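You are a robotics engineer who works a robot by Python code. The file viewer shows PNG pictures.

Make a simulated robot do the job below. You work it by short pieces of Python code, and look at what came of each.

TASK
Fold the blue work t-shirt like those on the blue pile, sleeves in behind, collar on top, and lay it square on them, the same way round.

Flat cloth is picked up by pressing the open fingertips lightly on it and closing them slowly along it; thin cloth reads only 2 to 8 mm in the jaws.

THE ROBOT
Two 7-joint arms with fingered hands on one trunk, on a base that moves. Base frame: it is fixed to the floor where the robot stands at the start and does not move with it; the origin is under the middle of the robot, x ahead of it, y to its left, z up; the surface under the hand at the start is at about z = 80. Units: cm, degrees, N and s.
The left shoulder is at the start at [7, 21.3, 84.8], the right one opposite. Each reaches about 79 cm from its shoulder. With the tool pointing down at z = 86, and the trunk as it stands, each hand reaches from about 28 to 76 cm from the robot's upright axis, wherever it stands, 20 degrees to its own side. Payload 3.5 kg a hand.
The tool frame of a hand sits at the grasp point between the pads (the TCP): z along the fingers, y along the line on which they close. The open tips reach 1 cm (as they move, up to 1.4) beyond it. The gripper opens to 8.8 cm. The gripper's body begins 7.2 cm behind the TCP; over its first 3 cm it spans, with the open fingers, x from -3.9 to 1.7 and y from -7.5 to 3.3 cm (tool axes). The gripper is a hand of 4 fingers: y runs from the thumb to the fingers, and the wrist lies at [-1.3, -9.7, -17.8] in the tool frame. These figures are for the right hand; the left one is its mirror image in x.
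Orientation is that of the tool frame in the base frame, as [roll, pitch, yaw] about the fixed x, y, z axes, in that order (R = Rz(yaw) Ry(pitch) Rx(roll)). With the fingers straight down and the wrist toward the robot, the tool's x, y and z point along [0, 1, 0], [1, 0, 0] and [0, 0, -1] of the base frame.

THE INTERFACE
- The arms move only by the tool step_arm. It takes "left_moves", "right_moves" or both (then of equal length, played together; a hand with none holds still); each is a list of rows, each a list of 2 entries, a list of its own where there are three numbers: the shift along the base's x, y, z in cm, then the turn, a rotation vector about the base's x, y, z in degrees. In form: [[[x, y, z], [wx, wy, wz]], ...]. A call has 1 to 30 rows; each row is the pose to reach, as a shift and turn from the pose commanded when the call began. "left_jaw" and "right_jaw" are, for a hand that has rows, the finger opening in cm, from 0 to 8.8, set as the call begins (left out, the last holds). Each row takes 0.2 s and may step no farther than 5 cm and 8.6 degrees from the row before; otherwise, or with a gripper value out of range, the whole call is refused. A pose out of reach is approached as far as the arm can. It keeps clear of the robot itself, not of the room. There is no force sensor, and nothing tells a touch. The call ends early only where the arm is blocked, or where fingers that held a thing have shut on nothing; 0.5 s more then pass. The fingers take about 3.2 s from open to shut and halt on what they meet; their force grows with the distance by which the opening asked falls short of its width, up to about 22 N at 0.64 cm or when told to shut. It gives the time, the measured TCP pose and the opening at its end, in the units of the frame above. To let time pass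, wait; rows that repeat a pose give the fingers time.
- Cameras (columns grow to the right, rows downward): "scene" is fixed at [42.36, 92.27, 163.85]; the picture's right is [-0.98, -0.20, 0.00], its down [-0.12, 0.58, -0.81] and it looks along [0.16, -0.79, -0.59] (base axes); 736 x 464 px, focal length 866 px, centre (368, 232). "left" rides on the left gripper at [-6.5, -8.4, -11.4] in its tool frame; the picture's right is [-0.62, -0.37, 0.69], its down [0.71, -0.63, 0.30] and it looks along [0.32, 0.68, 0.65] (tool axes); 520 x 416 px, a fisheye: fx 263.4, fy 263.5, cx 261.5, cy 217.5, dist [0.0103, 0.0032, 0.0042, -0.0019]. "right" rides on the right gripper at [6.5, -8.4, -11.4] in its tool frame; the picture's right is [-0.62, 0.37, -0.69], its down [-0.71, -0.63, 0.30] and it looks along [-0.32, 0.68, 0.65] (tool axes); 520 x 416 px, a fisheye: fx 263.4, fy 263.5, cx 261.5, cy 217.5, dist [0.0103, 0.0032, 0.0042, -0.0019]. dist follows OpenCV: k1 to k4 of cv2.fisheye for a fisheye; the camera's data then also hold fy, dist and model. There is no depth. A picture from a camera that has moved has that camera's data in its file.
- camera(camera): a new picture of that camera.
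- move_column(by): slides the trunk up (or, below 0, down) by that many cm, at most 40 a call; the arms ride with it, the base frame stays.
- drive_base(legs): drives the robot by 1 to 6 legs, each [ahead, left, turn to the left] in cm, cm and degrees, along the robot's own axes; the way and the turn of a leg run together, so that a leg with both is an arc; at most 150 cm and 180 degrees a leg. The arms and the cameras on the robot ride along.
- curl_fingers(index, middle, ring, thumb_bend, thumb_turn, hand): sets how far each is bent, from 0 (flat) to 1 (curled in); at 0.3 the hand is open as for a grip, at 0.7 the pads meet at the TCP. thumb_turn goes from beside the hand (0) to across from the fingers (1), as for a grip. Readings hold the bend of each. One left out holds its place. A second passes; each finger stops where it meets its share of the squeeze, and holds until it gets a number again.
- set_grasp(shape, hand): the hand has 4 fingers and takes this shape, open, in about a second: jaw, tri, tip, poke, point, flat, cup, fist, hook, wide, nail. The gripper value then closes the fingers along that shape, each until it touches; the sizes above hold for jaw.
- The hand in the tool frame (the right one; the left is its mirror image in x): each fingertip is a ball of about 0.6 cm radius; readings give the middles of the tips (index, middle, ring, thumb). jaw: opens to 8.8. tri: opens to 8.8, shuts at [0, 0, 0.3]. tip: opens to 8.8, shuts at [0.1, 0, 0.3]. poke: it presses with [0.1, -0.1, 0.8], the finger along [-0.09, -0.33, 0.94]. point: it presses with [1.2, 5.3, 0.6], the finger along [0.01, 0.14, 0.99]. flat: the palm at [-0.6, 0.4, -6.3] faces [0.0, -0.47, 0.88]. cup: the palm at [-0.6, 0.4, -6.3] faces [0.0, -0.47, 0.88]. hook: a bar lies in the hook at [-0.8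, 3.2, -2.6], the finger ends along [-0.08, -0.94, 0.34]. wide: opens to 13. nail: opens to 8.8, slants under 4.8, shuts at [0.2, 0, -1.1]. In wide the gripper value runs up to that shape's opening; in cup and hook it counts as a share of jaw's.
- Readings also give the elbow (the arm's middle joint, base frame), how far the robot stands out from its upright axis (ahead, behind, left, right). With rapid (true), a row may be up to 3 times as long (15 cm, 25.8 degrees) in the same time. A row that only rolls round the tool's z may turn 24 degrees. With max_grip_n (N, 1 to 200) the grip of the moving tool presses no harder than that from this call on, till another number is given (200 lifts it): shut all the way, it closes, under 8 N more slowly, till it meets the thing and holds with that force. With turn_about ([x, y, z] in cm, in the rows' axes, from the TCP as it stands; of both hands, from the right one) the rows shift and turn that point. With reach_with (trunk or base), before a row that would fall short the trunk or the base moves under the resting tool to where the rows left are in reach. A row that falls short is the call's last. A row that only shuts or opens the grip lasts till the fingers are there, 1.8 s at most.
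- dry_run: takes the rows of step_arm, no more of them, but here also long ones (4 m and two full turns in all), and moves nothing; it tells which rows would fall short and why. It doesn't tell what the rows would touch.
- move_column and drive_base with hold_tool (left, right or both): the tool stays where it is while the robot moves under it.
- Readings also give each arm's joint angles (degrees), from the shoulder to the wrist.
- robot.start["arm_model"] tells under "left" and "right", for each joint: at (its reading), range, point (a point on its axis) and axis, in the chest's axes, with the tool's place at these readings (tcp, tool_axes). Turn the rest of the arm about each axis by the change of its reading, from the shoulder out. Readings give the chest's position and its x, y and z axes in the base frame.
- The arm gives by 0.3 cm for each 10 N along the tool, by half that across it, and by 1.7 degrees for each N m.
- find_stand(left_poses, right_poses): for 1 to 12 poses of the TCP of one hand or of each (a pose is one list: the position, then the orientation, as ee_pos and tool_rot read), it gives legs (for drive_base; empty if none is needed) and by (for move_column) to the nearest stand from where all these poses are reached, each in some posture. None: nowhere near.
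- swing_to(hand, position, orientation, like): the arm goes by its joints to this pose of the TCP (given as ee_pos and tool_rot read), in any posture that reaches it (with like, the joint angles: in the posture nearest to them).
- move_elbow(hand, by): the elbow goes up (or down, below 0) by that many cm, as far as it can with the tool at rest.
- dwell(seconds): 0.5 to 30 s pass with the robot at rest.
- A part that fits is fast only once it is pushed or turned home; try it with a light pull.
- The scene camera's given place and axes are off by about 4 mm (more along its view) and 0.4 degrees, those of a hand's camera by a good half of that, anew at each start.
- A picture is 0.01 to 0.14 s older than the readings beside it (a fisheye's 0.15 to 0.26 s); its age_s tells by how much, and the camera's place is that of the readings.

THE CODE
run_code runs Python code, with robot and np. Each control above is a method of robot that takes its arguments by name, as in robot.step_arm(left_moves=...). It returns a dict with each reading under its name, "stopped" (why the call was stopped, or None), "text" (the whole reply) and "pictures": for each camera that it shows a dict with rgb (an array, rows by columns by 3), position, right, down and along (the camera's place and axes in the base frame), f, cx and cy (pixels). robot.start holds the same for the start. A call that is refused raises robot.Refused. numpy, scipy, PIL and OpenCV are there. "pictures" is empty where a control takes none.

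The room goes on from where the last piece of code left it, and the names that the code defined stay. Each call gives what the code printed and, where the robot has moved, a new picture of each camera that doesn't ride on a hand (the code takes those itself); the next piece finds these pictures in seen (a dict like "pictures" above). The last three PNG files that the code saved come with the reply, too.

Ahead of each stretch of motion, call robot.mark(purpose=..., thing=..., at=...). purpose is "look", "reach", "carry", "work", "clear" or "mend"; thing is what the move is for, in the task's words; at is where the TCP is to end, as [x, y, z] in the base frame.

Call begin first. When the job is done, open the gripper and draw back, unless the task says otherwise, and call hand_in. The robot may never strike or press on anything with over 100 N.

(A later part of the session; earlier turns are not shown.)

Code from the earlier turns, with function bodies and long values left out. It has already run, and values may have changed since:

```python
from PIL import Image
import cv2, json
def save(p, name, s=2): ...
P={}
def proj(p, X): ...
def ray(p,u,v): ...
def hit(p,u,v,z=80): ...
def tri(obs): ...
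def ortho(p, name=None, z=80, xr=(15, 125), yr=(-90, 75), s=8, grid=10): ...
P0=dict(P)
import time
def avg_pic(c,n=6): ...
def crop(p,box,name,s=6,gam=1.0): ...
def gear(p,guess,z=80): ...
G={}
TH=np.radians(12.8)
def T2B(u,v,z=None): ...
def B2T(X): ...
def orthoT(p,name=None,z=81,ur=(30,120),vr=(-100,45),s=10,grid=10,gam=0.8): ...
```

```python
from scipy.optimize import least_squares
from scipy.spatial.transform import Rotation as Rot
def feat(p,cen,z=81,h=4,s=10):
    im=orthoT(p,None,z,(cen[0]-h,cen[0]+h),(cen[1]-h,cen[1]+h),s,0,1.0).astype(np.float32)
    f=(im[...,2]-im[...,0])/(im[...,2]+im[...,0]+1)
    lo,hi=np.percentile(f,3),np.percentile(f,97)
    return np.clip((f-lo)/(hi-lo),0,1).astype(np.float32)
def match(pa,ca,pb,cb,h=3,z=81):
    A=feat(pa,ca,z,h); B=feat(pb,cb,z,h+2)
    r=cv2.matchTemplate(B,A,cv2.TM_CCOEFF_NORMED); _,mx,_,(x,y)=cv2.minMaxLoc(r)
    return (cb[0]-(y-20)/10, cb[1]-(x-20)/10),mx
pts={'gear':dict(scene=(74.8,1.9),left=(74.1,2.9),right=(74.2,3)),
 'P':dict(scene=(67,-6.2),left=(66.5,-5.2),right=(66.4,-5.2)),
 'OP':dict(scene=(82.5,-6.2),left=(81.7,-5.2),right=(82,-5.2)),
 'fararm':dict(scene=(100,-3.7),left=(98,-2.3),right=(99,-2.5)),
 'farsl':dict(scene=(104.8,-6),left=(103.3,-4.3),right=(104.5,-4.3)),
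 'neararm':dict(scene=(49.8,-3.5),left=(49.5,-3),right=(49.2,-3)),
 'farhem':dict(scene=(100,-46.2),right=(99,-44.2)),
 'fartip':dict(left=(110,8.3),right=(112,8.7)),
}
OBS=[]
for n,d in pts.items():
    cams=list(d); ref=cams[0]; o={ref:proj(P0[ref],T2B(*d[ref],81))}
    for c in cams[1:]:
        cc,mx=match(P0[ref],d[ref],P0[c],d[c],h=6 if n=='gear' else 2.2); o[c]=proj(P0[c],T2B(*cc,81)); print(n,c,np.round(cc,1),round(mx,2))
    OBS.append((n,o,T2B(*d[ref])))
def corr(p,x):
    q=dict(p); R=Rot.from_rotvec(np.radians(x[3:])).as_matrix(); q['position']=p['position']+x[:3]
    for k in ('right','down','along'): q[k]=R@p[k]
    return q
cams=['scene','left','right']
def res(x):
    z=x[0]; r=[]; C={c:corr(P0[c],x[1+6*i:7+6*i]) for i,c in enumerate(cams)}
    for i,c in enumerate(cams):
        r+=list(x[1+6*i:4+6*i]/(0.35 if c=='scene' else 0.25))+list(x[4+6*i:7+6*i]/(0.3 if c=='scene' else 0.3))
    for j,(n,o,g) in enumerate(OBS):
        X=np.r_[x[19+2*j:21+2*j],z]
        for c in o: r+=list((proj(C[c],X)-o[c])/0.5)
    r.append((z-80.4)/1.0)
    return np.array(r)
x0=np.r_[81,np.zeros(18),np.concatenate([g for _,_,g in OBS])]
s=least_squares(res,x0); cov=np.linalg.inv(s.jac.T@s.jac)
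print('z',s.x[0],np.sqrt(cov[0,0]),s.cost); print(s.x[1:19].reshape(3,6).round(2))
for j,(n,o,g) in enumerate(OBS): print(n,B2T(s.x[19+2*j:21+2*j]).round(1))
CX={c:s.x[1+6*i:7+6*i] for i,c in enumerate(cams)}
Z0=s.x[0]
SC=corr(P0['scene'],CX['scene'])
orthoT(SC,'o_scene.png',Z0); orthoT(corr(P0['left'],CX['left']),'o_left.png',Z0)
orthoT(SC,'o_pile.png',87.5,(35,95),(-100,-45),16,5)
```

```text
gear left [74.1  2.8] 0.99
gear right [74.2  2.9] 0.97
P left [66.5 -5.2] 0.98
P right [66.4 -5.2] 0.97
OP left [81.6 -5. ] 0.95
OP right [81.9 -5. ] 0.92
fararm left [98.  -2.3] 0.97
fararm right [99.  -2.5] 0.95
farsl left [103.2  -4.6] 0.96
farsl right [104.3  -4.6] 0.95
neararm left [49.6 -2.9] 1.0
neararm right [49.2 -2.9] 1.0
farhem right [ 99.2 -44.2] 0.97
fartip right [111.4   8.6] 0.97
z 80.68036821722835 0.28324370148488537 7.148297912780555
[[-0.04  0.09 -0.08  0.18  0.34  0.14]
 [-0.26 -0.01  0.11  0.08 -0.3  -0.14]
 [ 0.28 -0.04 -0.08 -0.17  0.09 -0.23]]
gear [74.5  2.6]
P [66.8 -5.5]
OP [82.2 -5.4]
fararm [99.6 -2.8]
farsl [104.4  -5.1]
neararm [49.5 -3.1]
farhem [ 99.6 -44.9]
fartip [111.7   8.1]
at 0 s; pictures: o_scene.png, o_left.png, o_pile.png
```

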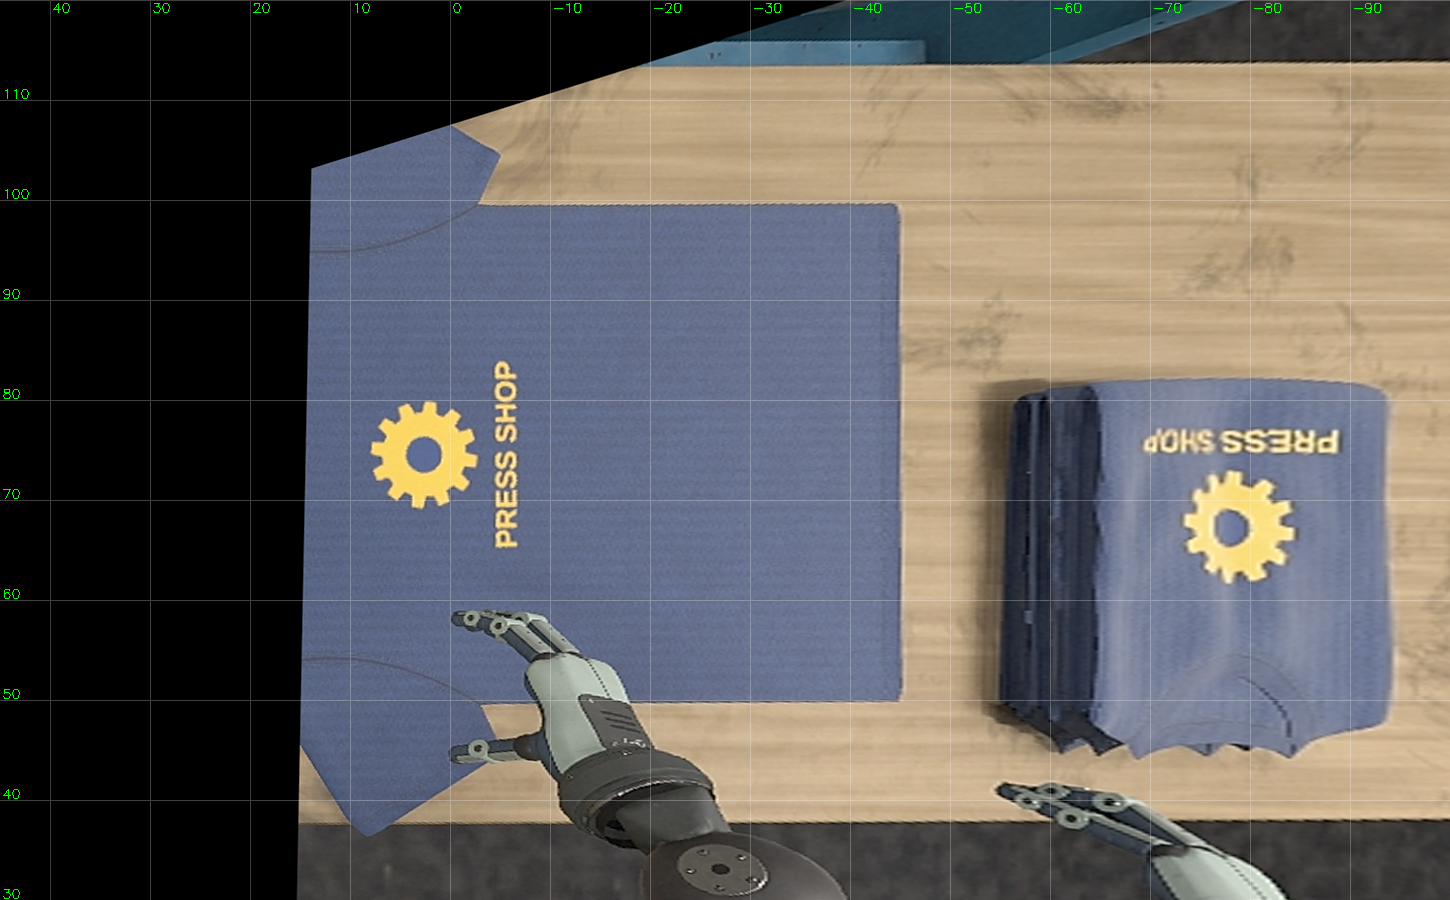

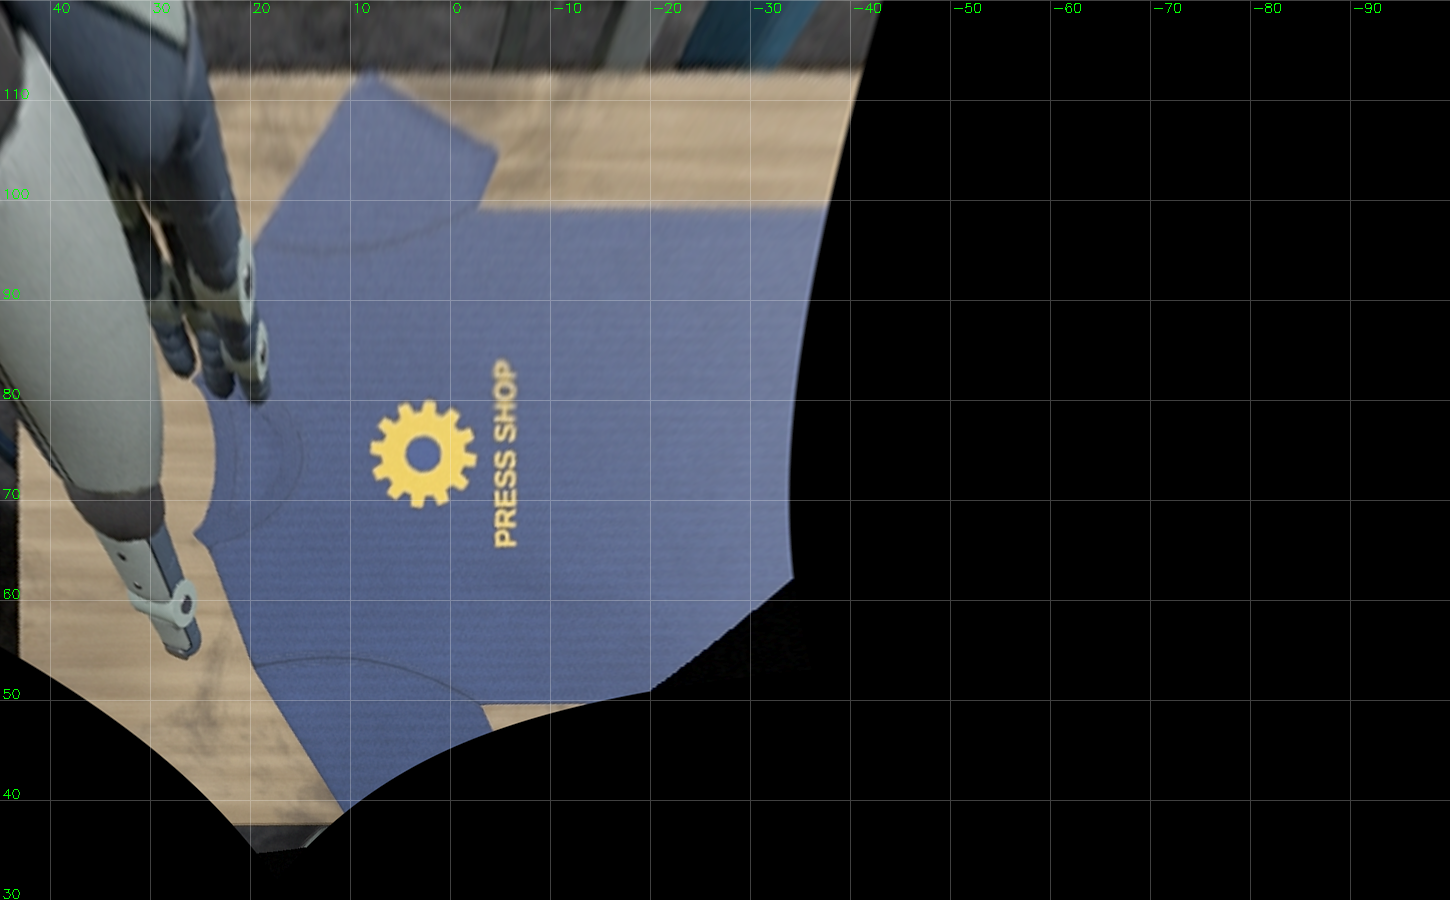

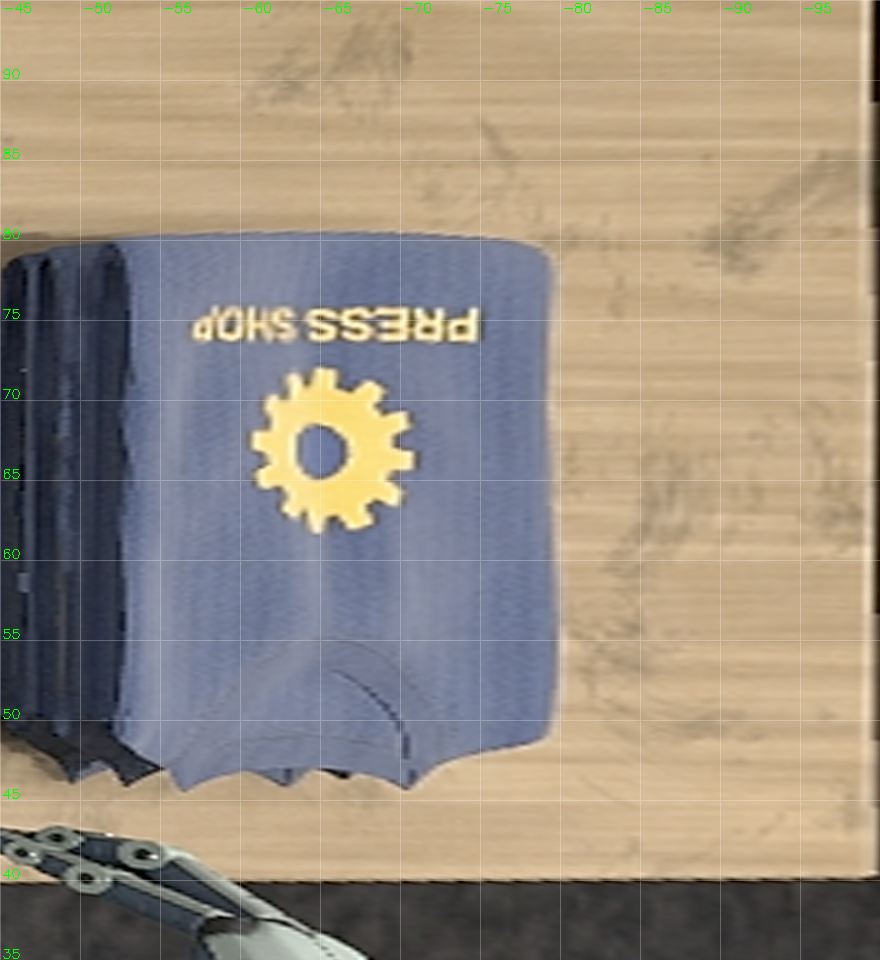

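```python
AM=robot.start['arm_model']
def fk(h,q):
    m=AM[h]; R=np.eye(3); t=np.zeros(3); pts=[]; axs=[]
    for i in range(7):
        a=np.array(m['axis'][i]); a=a/np.linalg.norm(a); p=np.array(m['point'][i])
        pts.append(R@p+t); axs.append(R@a)
        Ri=Rot.from_rotvec(a*np.radians(q[i]-m['at'][i])).as_matrix()
        t=R@(p-Ri@p)+t; R=R@Ri
    return R@np.array(m['tcp'])+t, R@np.array(m['tool_axes']).T, np.array(pts), np.array(axs)
def ik(h,p,Rt,q0,it=80,marg=3):
    rg=np.array(AM[h]['range']); q=np.clip(np.array(q0,float),rg[:,0]+marg,rg[:,1]-marg)
    for k in range(it):
        x,R,pts,axs=fk(h,q); e=np.r_[p-x,20*Rot.from_matrix(Rt@R.T).as_rotvec()]
        if np.linalg.norm(e)<0.05: break
        J=np.vstack([np.cross(axs,x-pts).T,20*axs.T]); 
        act=np.ones(7)
        for _ in range(2):
            Ja=J*act; dq=Ja.T@np.linalg.solve(Ja@Ja.T+1.0*np.eye(6),e)
            act=act*~(((q<=rg[:,0]+marg+1e-6)&(dq<0))|((q>=rg[:,1]-marg-1e-6)&(dq>0)))
        dq=np.degrees(dq); dq*=min(1,15/np.abs(dq).max()) if np.abs(dq).max()>0 else 1
        q=np.clip(q+dq,rg[:,0]+marg,rg[:,1]-marg)
    return q,np.linalg.norm(e)
R0=np.array([[0,1,0],[1,0,0],[0,0,-1]],float).T
def Rtool(yaw=0,pitch=0):
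    # yaw: direction of the tool's y from +x ; pitch>0: fingers lean toward +y_tool (away from the wrist)
    return Rot.from_euler('z',yaw,degrees=True).as_matrix()@Rot.from_euler('y',-pitch,degrees=True).as_matrix()@R0
rng=np.random.default_rng(0)
def feas(h,p,Rt,n=6):
    rg=np.array(AM[h]['range']); best=1e9
    sg=1 if h=='left' else -1
    seeds=[AM[h]['at'],[110,40,-70*sg,70,-40*sg,-30,20*sg],[60,40,-50*sg,70,0,-30,0]]+[rng.uniform(rg[:,0],rg[:,1]) for _ in range(n-3)]
    for s_ in seeds:
        q,e=ik(h,np.array(p,float),Rt,s_,50)
        if e<0.1: return q
    return None
t=time.time()
for zc in [85,95,105,115,125]:
    print('chest',zc)
    for (x,y,z) in [(58,32,81.5),(68,32,81.5),(72,32,81.5),(38,32,82),(60,32,109),(38,32,109),(40,12,122),(70,12,88),(74,12,88)]:
        q=feas('left',(x,y,z-zc),Rtool(0),4); print('  ',(x,y,z),None if q is None else q.round(0))
print(time.time()-t)
```

```text
chest 85
   (58, 32, 81.5) [137. -12. -56.  84. -60. -13.  18.]
   (68, 32, 81.5) [124.   4. -44.  41. -54. -31.  33.]
   (72, 32, 81.5) [112.  14. -11.  14. -27. -58.  12.]
   (38, 32, 82) [167. -20. -59. 132. -54. -18. -17.]
   (60, 32, 109) None
   (38, 32, 109) None
   (40, 12, 122) None
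   (70, 12, 88) [119.  -6. -17.  15. -36. -62.  41.]
   (74, 12, 88) None
chest 95
   (58, 32, 81.5) [131. -11. -48.  93. -48.  -2.   9.]
   (68, 32, 81.5) [117.  -2. -48.  55. -48. -14.  28.]
   (72, 32, 81.5) [107.   9. -37.  25. -45. -31.  33.]
   (38, 32, 82) [159.  -9. -50. 141. -45.   3. -29.]
   (60, 32, 109) [141.  13. -28.  29. -62. -63.  40.]
   (38, 32, 109) None
   (40, 12, 122) None
   (70, 12, 88) [125. -17. -27.  49. -32. -34.  37.]
   (74, 12, 88) [107.  -7. -11.  12. -14. -57.  23.]
chest 105
   (58, 32, 81.5) [121.  -9. -41.  94. -41.   9.   6.]
   (68, 32, 81.5) [107.  -3. -46.  57. -42.  -4.  26.]
   (72, 32, 81.5) [ 98.   7. -40.  28. -40. -19.  32.]
   (38, 32, 82) [140.   3. -43. 141. -45.  24. -38.]
   (60, 32, 109) [141.  -5. -53.  64. -62. -27.  28.]
   (38, 32, 109) None
   (40, 12, 122) None
   (70, 12, 88) [118. -18. -21.  57. -20. -23.  29.]
   (74, 12, 88) [105. -11. -24.  28. -23. -36.  34.]
chest 115
   (58, 32, 81.5) [107.  -5. -36.  87. -33.  17.   7.]
   (68, 32, 81.5) [ 95.   2. -37.  49. -31.  -2.  22.]
   (72, 32, 81.5) [ 80.  13.  -9.  12. -18. -29.   7.]
   (38, 32, 82) [120.  14. -32. 132. -46.  40. -43.]
   (60, 32, 109) [133. -11. -55.  80. -57. -11.  19.]
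   (38, 32, 109) [166. -17. -55. 136. -50. -12. -21.]
   (40, 12, 122) None
   (70, 12, 88) [106. -17. -19.  54. -13. -15.  26.]
   (74, 12, 88) [ 91. -10. -22.  21. -14. -32.  29.]
chest 125
   (58, 32, 81.5) [ 92.   0. -29.  73. -25.  20.   8.]
   (68, 32, 81.5) [ 70.  12. -18.  12. -21. -16.  15.]
   (72, 32, 81.5) None
   (38, 32, 82) [ 99.  16. -23. 116. -44.  48. -38.]
   (60, 32, 109) [126. -10. -47.  88. -47.  -1.  12.]
   (38, 32, 109) None
   (40, 12, 122) None
   (70, 12, 88) [ 89. -14. -19.  39.  -7. -14.  25.]
   (74, 12, 88) None
0.7853147983551025
at 0 s; pictures: none, as the robot has not moved
```

```python
LAST={}
def upd(r,show=True):
    LAST.update({k:v for k,v in r.items() if k not in('pictures',)})
    if show:
        print('t',r['time_s'],'stopped',r['stopped'],'base',r.get('robot x, y, heading'),'chest z',r['chest position'][2])
        for h in('left','right'):
            print(' ',h,'T',B2T(r[h+'_ee_pos']).round(2),'rot',r[h+'_tool_rot'],'w',r[h+'_gripper_width'],'q',r[h+'_joint angles'])
    return r
robot.mark(purpose='reach',thing='blue work t-shirt',at=[float(x) for x in T2B(60.7,18.5,82)])
r=upd(robot.move_column(by=27,hold_tool='both'))
r=upd(robot.drive_base(legs=[[2.2,-11.3,13.1]]))
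print(r['text'])
print(B2T(r['robot x, y, heading'][:2]))
```

```text
t 1.1 stopped None base [0.12, -0.06, -0.3] chest z 87.93
  left T [53.71 16.97 99.45] rot [-179.6, 0.0, 90.4] w 8.76 q [159.6, -17.7, -59.6, 85.4, -73.1, -32.7, 26.0]
  right T [ 41.48 -19.23 102.61] rot [179.6, -0.2, 90.3] w 8.76 q [168.1, 14.2, 57.5, 86.8, 71.5, -40.3, -22.3]
t 3.5 stopped None base [3.51, -10.56, 12.9] chest z 87.89
  left T [49.59 17.18 99.49] rot [-179.6, 0.0, 103.2] w 8.76 q [165.6, -14.5, -48.9, 88.1, -61.4, -38.4, 20.7]
  right T [ 45.69 -20.81 102.63] rot [179.7, -0.2, 103.1] w 8.76 q [168.2, 14.1, 57.4, 86.6, 71.6, -40.5, -22.5]
time_s: 3.5
left_ee_pos: [44.55, 27.74, 99.49]
left_tool_rot: [-179.6, 0.0, 103.2]
left_gripper_width: 8.76
left_shape: jaw
left_bend: [0.3, 0.3, 0.3, 0.3, 0.97]
left_fingertips: [[-0.53, 4.94, 0.19], [0.94, 4.92, 0.24], [2.33, 5.03, -0.1], [0.02, -4.94, 0.07]]
left_joint angles: [165.6, -14.5, -48.9, 88.1, -61.4, -38.4, 20.7]
left_elbow: [15.5, 8.4, 115.6]
right_ee_pos: [49.16, -10.17, 102.63]
right_tool_rot: [179.7, -0.2, 103.1]
right_gripper_width: 8.76
right_shape: jaw
right_bend: [0.3, 0.3, 0.3, 0.3, 0.97]
right_fingertips: [[0.45, 4.87, 0.19], [-0.95, 5.0, 0.28], [-2.3, 5.06, 0.0], [0.03, -5.01, 0.09]]
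right_joint angles: [168.2, 14.1, 57.4, 86.6, 71.6, -40.5, -22.5]
right_elbow: [23.3, -32.99, 116.2]
trunk travel left (down, up): [-44.2, 39.8]
robot x, y, heading: [3.51, -10.56, 12.9]
stands out: [55.0, 26.0, 36.0, 34.0]
chest position: [3.64, -10.71, 87.89]
chest axes: [[0.975, 0.2222, -0.0025], [-0.2222, 0.975, 0.0004], [0.0025, 0.0002, 1.0]]
[  1.0832221  -11.07521241]
at 4 s; pictures: scene
```

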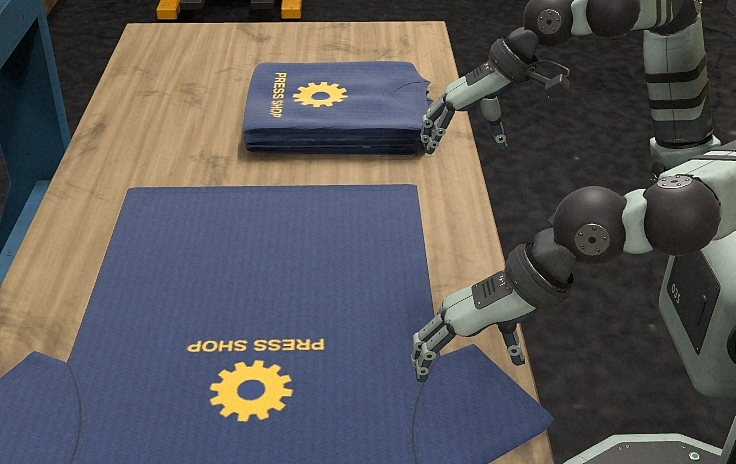

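```python
from scipy.interpolate import PchipInterpolator
THD=np.degrees(TH)
def Rof(rpy): return Rot.from_euler('xyz',rpy,degrees=True).as_matrix()
CMD={}
def sync():
    for h in('left','right'): CMD[h]=(np.array(LAST[h+'_ee_pos'],float),Rof(LAST[h+'_tool_rot']))
sync()
def pose(u,v,z,yaw=0,pitch=0): return (T2B(u,v,z),Rtool(yaw+THD,pitch))
def path(h,wps,n,ease=True,tt=None):
    # smooth path from the commanded pose through the waypoints, n rows
    p0,R0_=CMD[h]
    K=[np.zeros(6)]+[np.r_[p-p0,np.degrees(Rot.from_matrix(R@R0_.T).as_rotvec())] for p,R in wps]
    K=np.array(K)
    if tt is None:
        d=np.linalg.norm(np.diff(K[:,:3],axis=0),axis=1)+0.3*np.linalg.norm(np.diff(K[:,3:],axis=0),axis=1)+1e-6
        tt=np.r_[0,np.cumsum(d)]/d.sum()
    f=PchipInterpolator(tt,K); s_=np.arange(1,n+1)/n
    if ease: s_=0.45*s_+0.55*(3*s_**2-2*s_**3)
    return [[list(map(float,k[:3])),list(map(float,k[3:]))] for k in f(s_)]
def commit(h,rows):
    p0,R0_=CMD[h]; CMD[h]=(p0+np.array(rows[-1][0]),Rot.from_rotvec(np.radians(rows[-1][1])).as_matrix()@R0_)
def go(L=None,R=None,n=10,lj=None,rj=None,dry=False,ease=True,tt=None,show=True,**kw):
    a={}
    if L is not None: a['left_moves']=path('left',L,n,ease,tt)
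    if R is not None: a['right_moves']=path('right',R,n,ease,tt)
    if dry:
        r=robot.dry_run(**a); print(r['text'][:1500]); return r
    if lj is not None: a['left_jaw']=lj
    if rj is not None: a['right_jaw']=rj
    r=robot.step_arm(**a,**kw)
    for h in('left','right'):
        if h+'_moves' in a: commit(h,a[h+'_moves'])
    upd(r,show)
    if show:
        for h in('left','right'):
            if h+'_moves' in a: print('  err',h,B2T(np.array(r[h+'_ee_pos'])-CMD[h][0]).round(2),'tips',r[h+'_fingertips'],'bend',r[h+'_bend'])
        print('  ',r['text'].split('time_s')[0][:600])
    return r
r=go([pose(60.7,18.5,88)],[pose(60.7,-41.5,88)],12,dry=True)
r=go([pose(60.7,18.5,82),pose(66,18.5,106),pose(43,18.5,83)],[pose(60.7,-41.5,82),pose(66,-41.5,106),pose(43,-41.5,83)],30,dry=True)
```

```text
every row is in reach
left fingertips at the last pose, as now bent (base frame): [[59.8, 32.1, 87.9], [59.6, 33.5, 87.8], [59.3, 34.8, 88.1], [50.1, 30.4, 88.0]]
right fingertips at the last pose, as now bent (base frame): [[72.9, -25.4, 87.9], [73.3, -26.8, 87.8], [73.6, -28.2, 88.1], [63.4, -28.1, 88.0]]
left hand would fall short: row 16, 17, 18, 19 (row 16: the arm is stretched; short by 1.4 cm and 0.0 degrees; another posture of the arm reaches the last pose; with reach_with the robot looks for a place from which the rows are in reach)
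right hand would fall short: row 18, 19, 20 (row 18: the arm is stretched; short by 2.4 cm and 0.0 degrees; another posture of the arm reaches the last pose; with reach_with the robot looks for a place from which the rows are in reach)
left fingertips at the last pose, as now bent (base frame): [[42.6, 28.2, 82.9], [42.4, 29.6, 82.8], [42.1, 30.9, 83.1], [32.8, 26.5, 83.0]]
right fingertips at the last pose, as now bent (base frame): [[55.6, -29.4, 82.9], [56.1, -30.7, 82.8], [56.4, -32.1, 83.1], [46.1, -32.1, 83.0]]
at 4 s; pictures: scene
```

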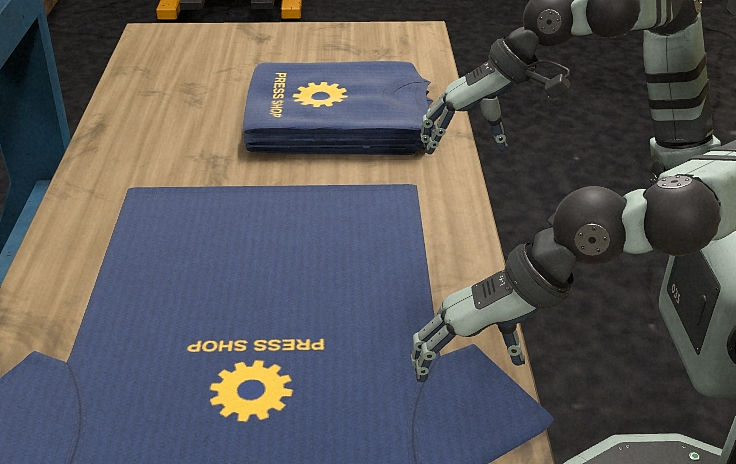

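```python
P1={c:avg_pic(c,3) for c in('left','right')}
robot.mark(purpose='reach',thing='blue work t-shirt, near fold line at shoulder and hem',at=[float(x) for x in T2B(60.7,18.5,82)])
r=go([pose(60.7,18.5,88)],[pose(60.7,-41.5,88)],12,lj=6,rj=6)
r=upd(robot.move_column(by=24,hold_tool='both')); print(r['text'][:400])
P2={c:avg_pic(c,3) for c in('left','right')}
save(P2['left'],'left.png'); save(P2['right'],'right.png')
```

```text
t 7.1 stopped None base [3.51, -10.58, 12.9] chest z 87.89
  left T [60.6  18.58 88.05] rot [-179.9, -0.1, 102.8] w 6.0 q [145.0, -9.2, -43.9, 79.5, -49.9, -24.6, 18.0]
  right T [ 60.59 -41.42  88.1 ] rot [179.8, 0.0, 103.0] w 6.18 q [147.7, 33.6, 36.7, 79.2, 51.3, -23.9, -44.2]
  err left [-0.1   0.08  0.05] tips [[-0.46, 3.54, 0.29], [0.83, 3.61, 0.29], [2.31, 3.7, 0.02], [-0.09, -3.63, 0.29]] bend [0.43, 0.43, 0.42, 0.42, 0.99]
  err right [-0.11  0.08  0.1 ] tips [[0.49, 3.63, 0.26], [-0.89, 3.58, 0.33], [-2.33, 3.71, -0.01], [0.03, -3.74, 0.31]] bend [0.43, 0.43, 0.43, 0.41, 0.99]
   
t 11.1 stopped None base [3.51, -10.58, 12.9] chest z 111.64
  left T [60.6  18.48 87.94] rot [-179.9, -0.3, 102.7] w 6.0 q [120.8, -11.1, -39.0, 92.4, -37.9, 8.1, 9.4]
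  right T [ 60.6  -41.45  87.99] rot [179.8, 0.0, 102.9] w 6.18 q [122.9, 43.0, 34.9, 93.3, 32.0, 6.1, -41.4]
time_s: 11.1
left_ee_pos: [55.0, 31.45, 87.94]
left_tool_rot: [-179.9, -0.3, 102.7]
left_gripper_width: 6.0
left_shape: jaw
left_bend: [0.43, 0.43, 0.42, 0.42, 0.99]
left_fingertips: [[-0.46, 3.54, 0.29], [0.83, 3.61, 0.29], [2.31, 3.7, 0.02], [-0.09, -3.63, 0.29]]
left_joint angles: [120.8, -11.1, -39.0, 92.4, -37.9, 8.1, 9.4]
left_elbow: [31.99, 13.6, 124.72]
right_ee_pos: [68.28, -26.99, 87.99]
at 11 s; pictures: scene, left.png, right.png
```

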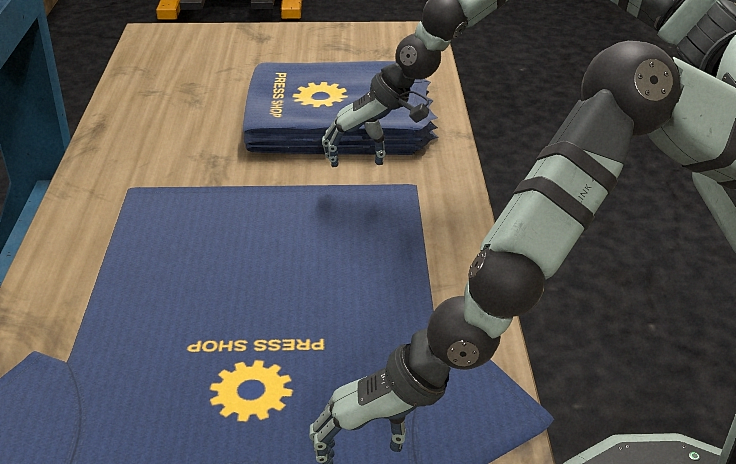

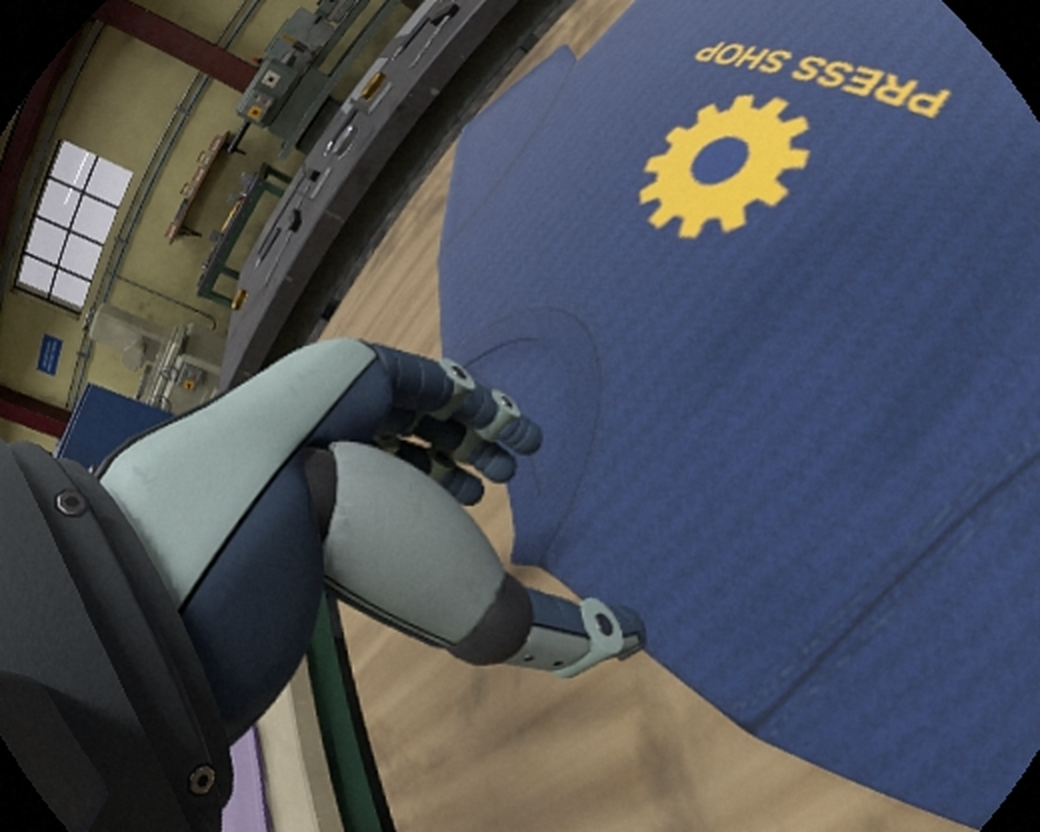

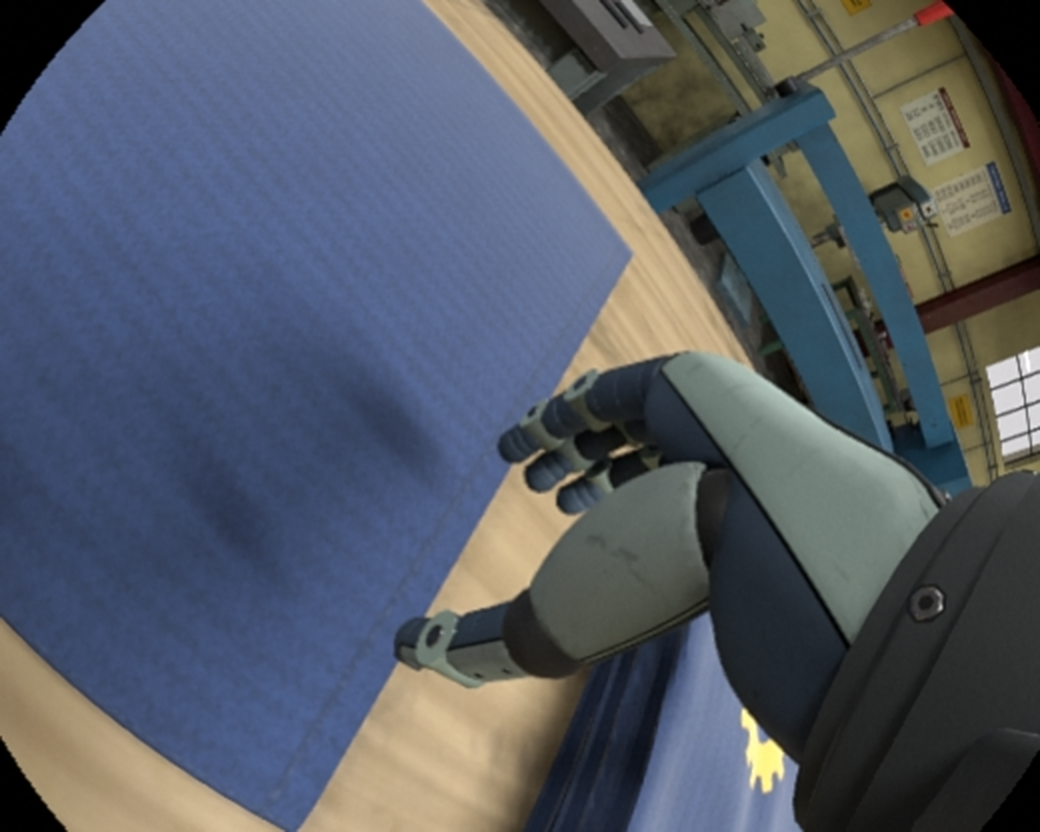

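```python
def hc(p,h):
    # apply the mount correction found at the start, in the camera's own frame
    A0=np.array([P0[h][k] for k in('right','down','along')]).T; A=np.array([p[k] for k in('right','down','along')]).T
    M=A@A0.T; x=CX[h]; return corr(p,np.r_[M@x[:3],M@x[3:]])
a=[orthoT(hc(P[ 'left'],'left'),None,Z0,(45,85),(-10,30),16,5) for P in (P0,P1,P2)]
Image.fromarray(np.hstack(a)).save('a.png')
a=[orthoT(hc(P[ 'right'],'right'),None,Z0,(42,104),(-60,-25),14,5) for P in (P0,P1,P2)]
Image.fromarray(np.hstack(a)).save('b.png')
for z in (80.2,80.45,80.7,80.95,81.2):
    o=[]
    for P in (P0,P1,P2):
        X,ar=gear(hc(P['left'],'left'),(72,19.1),z); o.append(B2T(X)[:2].round(2))
    print(z,o)
crop(P2['left'],(200,130,340,300),'c.png',6,0.7)
```

```text
80.2 [array([75.14,  2.55]), array([75.1 ,  2.27]), array([74.86,  2.56])]
80.45 [array([74.88,  2.63]), array([74.82,  2.34]), array([74.56,  2.69])]
80.7 [array([74.63,  2.71]), array([74.55,  2.4 ]), array([74.27,  2.81])]
80.95 [array([74.38,  2.79]), array([74.27,  2.47]), array([73.97,  2.93])]
81.2 [array([74.13,  2.88]), array([74.  ,  2.54]), array([73.68,  3.05])]
at 11 s; pictures: a.png, b.png, c.png
```

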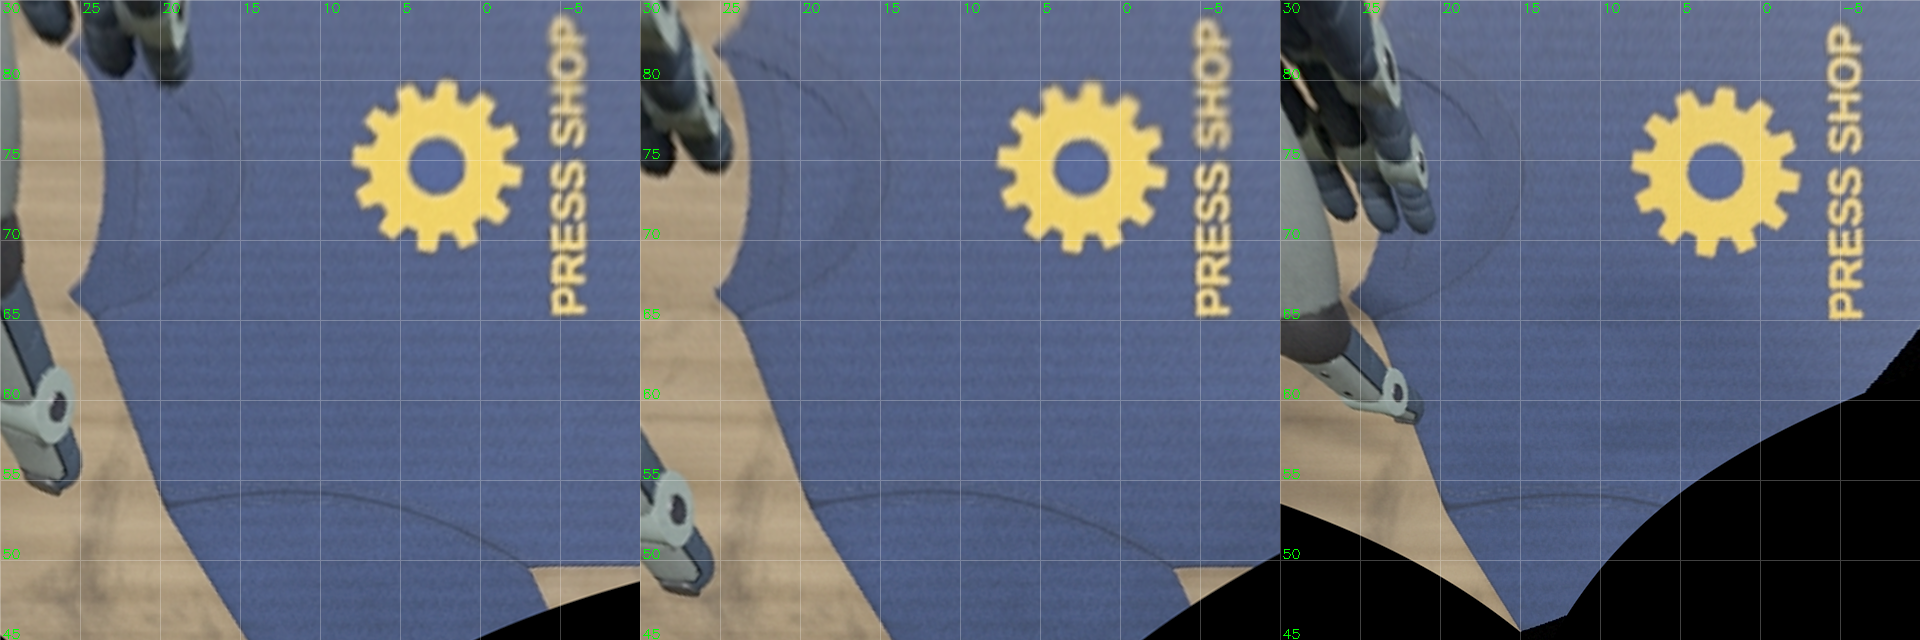

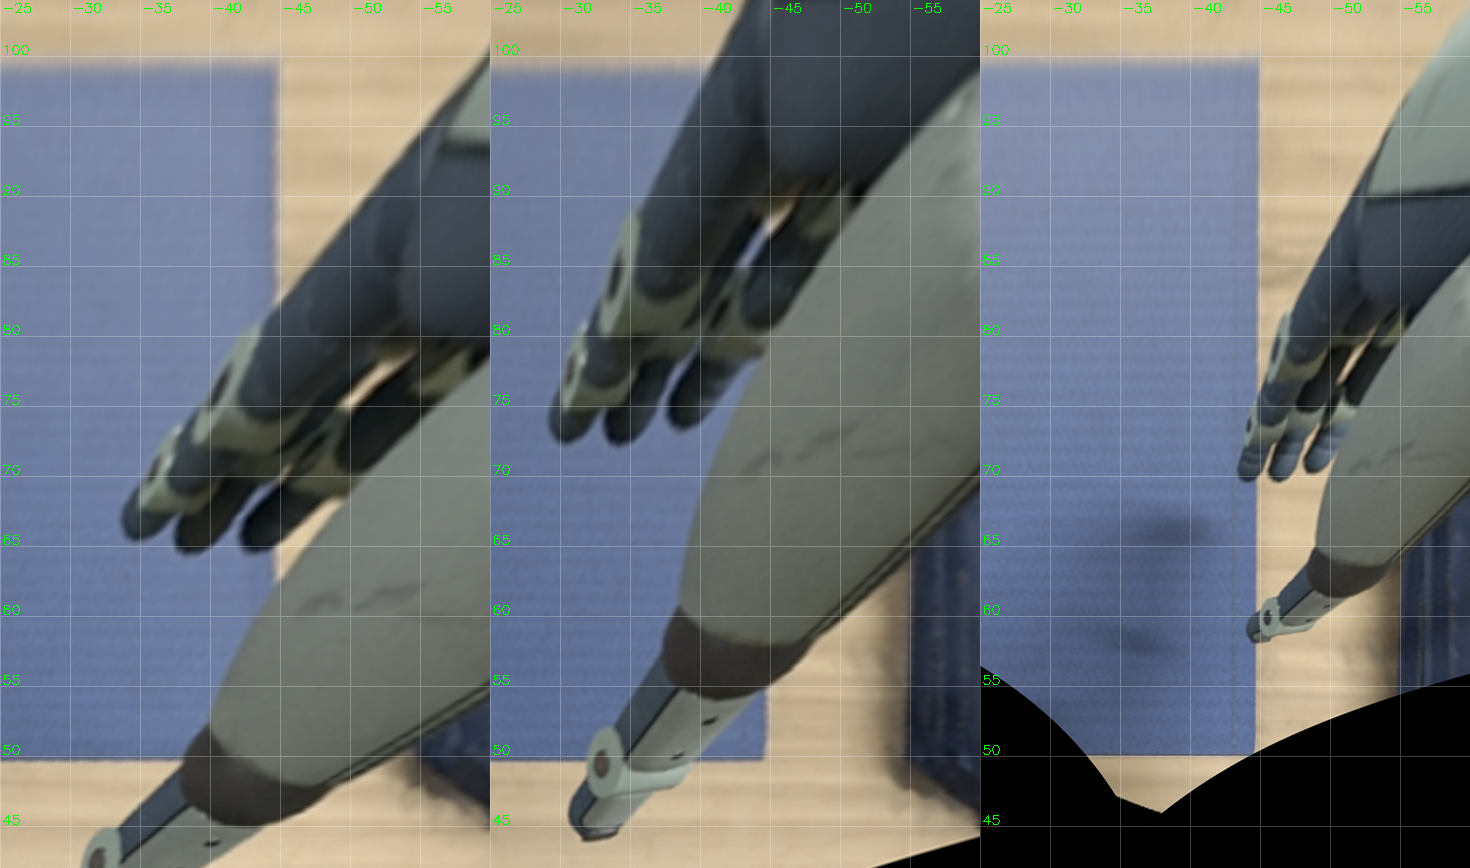

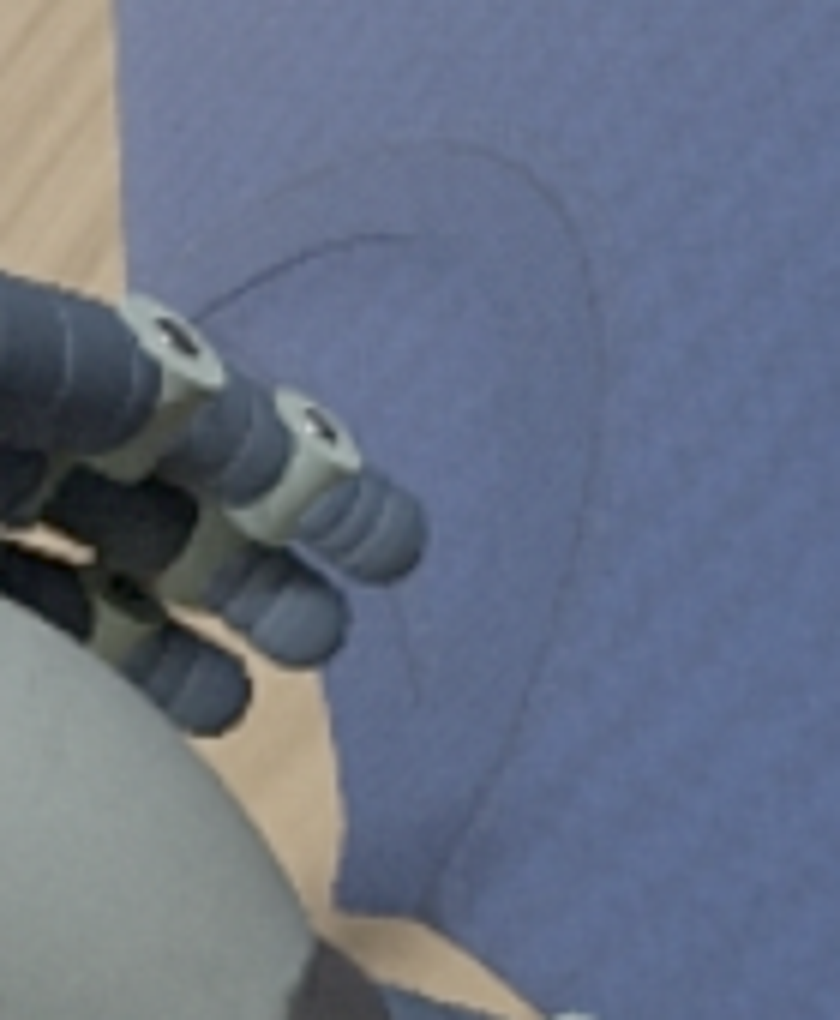

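```python
robot.mark(purpose='reach',thing='blue work t-shirt, near fold line at shoulder and hem',at=[float(x) for x in T2B(60.7,18.5,81.1)])
r=go([pose(60.7,18.5,81.2)],[pose(60.7,-41.5,81.2)],8)
P3={c:avg_pic(c,2) for c in('left','right')}
def both(P,name='hands.png',s=1.8,gam=0.8):
    im=np.hstack([P['left']['rgb'],P['right']['rgb']]); im=((im/255.)**gam*255).astype(np.uint8)
    Image.fromarray(im).resize((int(im.shape[1]*s),int(im.shape[0]*s)),Image.LANCZOS).save(name)
both(P3)
```

```text
t 13.1 stopped None base [3.51, -10.58, 12.9] chest z 111.65
  left T [60.53 18.54 81.26] rot [-179.9, 0.1, 102.7] w 6.0 q [111.8, -8.6, -35.9, 88.5, -33.6, 13.8, 9.7]
  right T [ 60.64 -41.47  81.51] rot [179.5, 0.0, 102.8] w 6.15 q [113.2, 41.4, 33.4, 89.9, 23.7, 10.8, -42.4]
  err left [-0.17  0.04  0.06] tips [[-0.46, 3.54, 0.29], [0.83, 3.61, 0.29], [2.31, 3.7, 0.02], [-0.09, -3.63, 0.29]] bend [0.43, 0.43, 0.42, 0.42, 0.99]
  err right [-0.06  0.03  0.31] tips [[0.49, 3.63, 0.26], [-0.89, 3.58, 0.33], [-2.33, 3.71, -0.01], [0.03, -3.74, 0.31]] bend [0.43, 0.43, 0.43, 0.41, 0.99]
at 13 s; pictures: scene, hands.png
```

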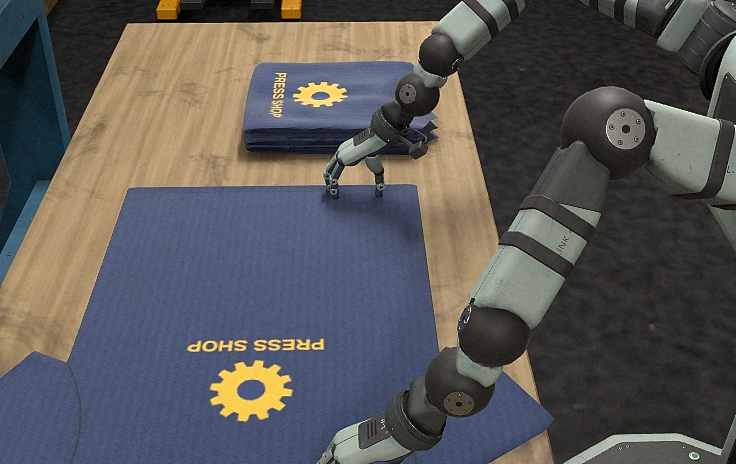

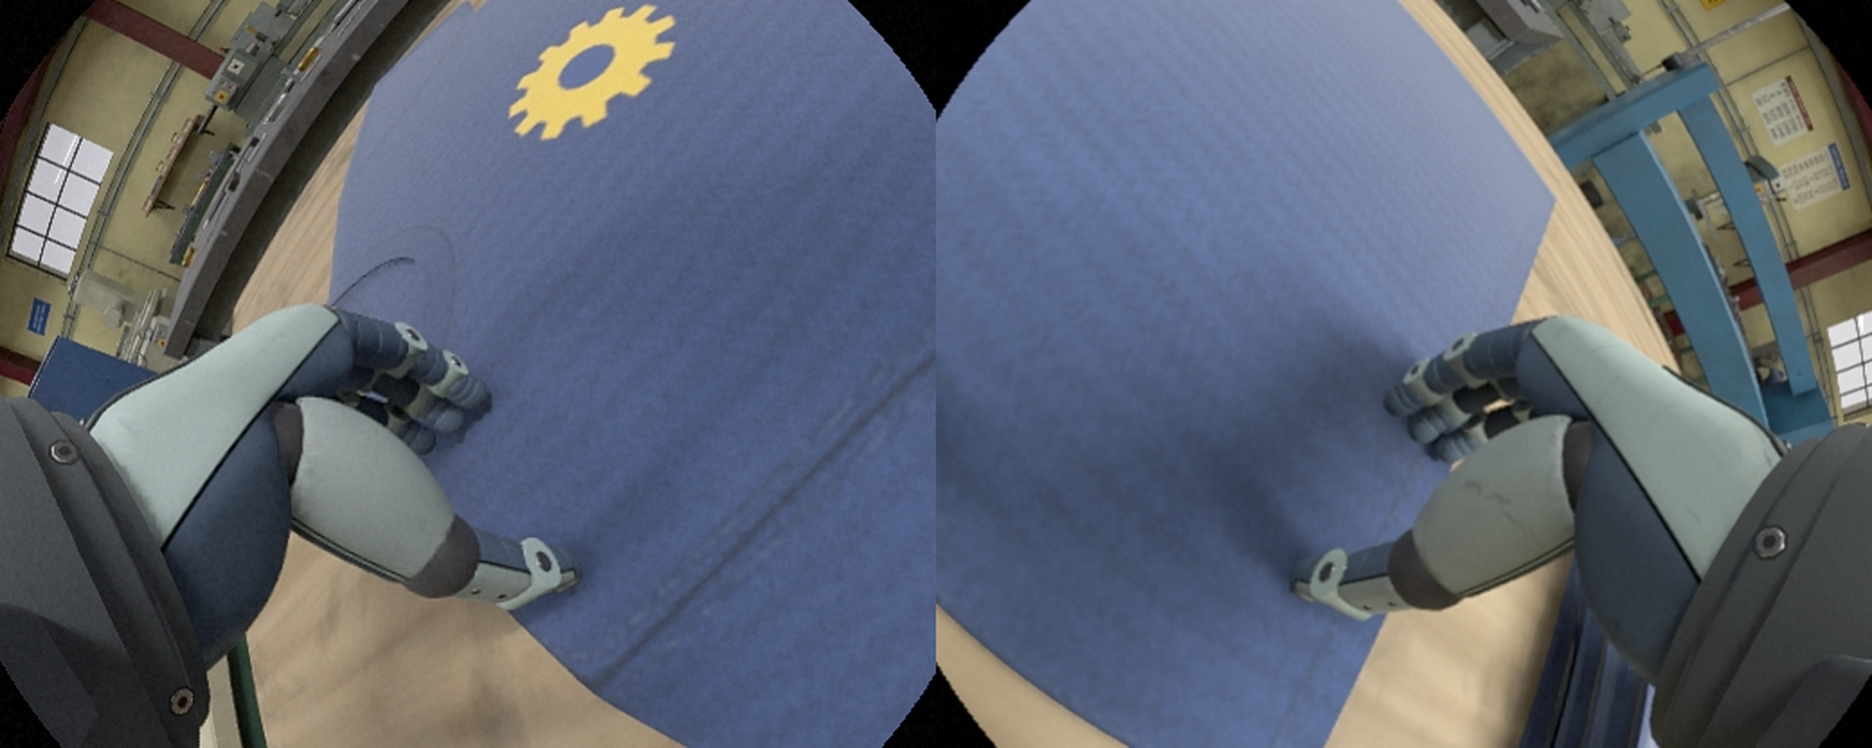

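```python
r=go([pose(60.8,18.5,80.85)],None,2)
```

```text
t 14.0 stopped None base [3.51, -10.58, 12.9] chest z 111.65
  left T [60.62 18.5  81.06] rot [-179.9, 0.1, 102.7] w 6.0 q [111.5, -8.6, -35.8, 88.1, -33.3, 13.9, 9.9]
  right T [ 60.66 -41.45  81.53] rot [179.3, 0.0, 102.8] w 6.09 q [113.1, 41.4, 33.5, 89.9, 23.7, 11.0, -42.4]
  err left [-0.18  0.    0.21] tips [[-0.46, 3.54, 0.29], [0.83, 3.61, 0.29], [2.31, 3.7, 0.02], [-0.09, -3.63, 0.29]] bend [0.43, 0.43, 0.42, 0.42, 0.99]
at 14 s; pictures: scene
```

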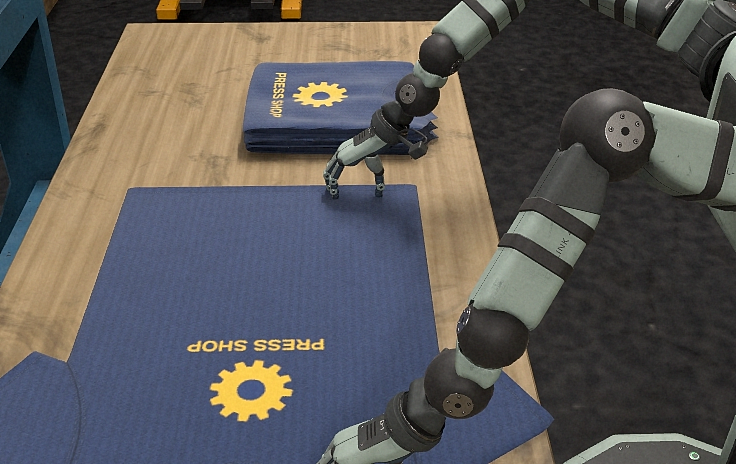

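```python
def jaws(lj=None,rj=None,n=2,**kw):
    a={}; z=[[[0,0,0],[0,0,0]]]*n
    if lj is not None: a.update(left_moves=z,left_jaw=lj)
    if rj is not None: a.update(right_moves=z,right_jaw=rj)
    r=upd(robot.step_arm(**a,**kw))
    for h in('left','right'): print('  err',h,B2T(np.array(r[h+'_ee_pos'])-CMD[h][0]).round(2),'tips',r[h+'_fingertips'],'bend',r[h+'_bend'])
    print(r['text'].split('time_s')[0][:600]); return r
def look(name='hands.png'):
    P={c:avg_pic(c,2) for c in('left','right','scene')}; both(P,name); P['scene']=corr(P['scene'],CX['scene']); return P
robot.mark(purpose='work',thing='blue work t-shirt, pinch the near fold line',at=[float(x) for x in T2B(60.7,18.5,81)])
r=jaws(0,0,3)
P4=look()
```

```text
t 17.5 stopped None base [3.5, -10.58, 12.9] chest z 111.66
  left T [60.66 18.53 81.11] rot [-179.9, 0.1, 102.7] w 0.0 q [111.4, -8.4, -35.8, 87.8, -33.4, 13.6, 9.9]
  right T [ 60.64 -41.4   81.66] rot [179.6, 0.0, 102.9] w 0.0 q [113.2, 41.3, 33.5, 89.7, 23.9, 10.4, -42.3]
  err left [-0.14  0.03  0.26] tips [[-0.63, 0.26, 0.41], [0.68, 0.22, 0.29], [2.42, 0.02, 0.06], [-0.08, -1.08, 0.27]] bend [0.7, 0.71, 0.71, 0.68, 1.0]
  err right [-0.06  0.1   0.46] tips [[0.55, 0.31, 0.4], [-0.6, 0.34, 0.48], [-2.27, -0.25, 0.04], [0.08, -1.12, 0.31]] bend [0.7, 0.71, 0.72, 0.68, 1.0]
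at 18 s; pictures: scene, hands.png
```

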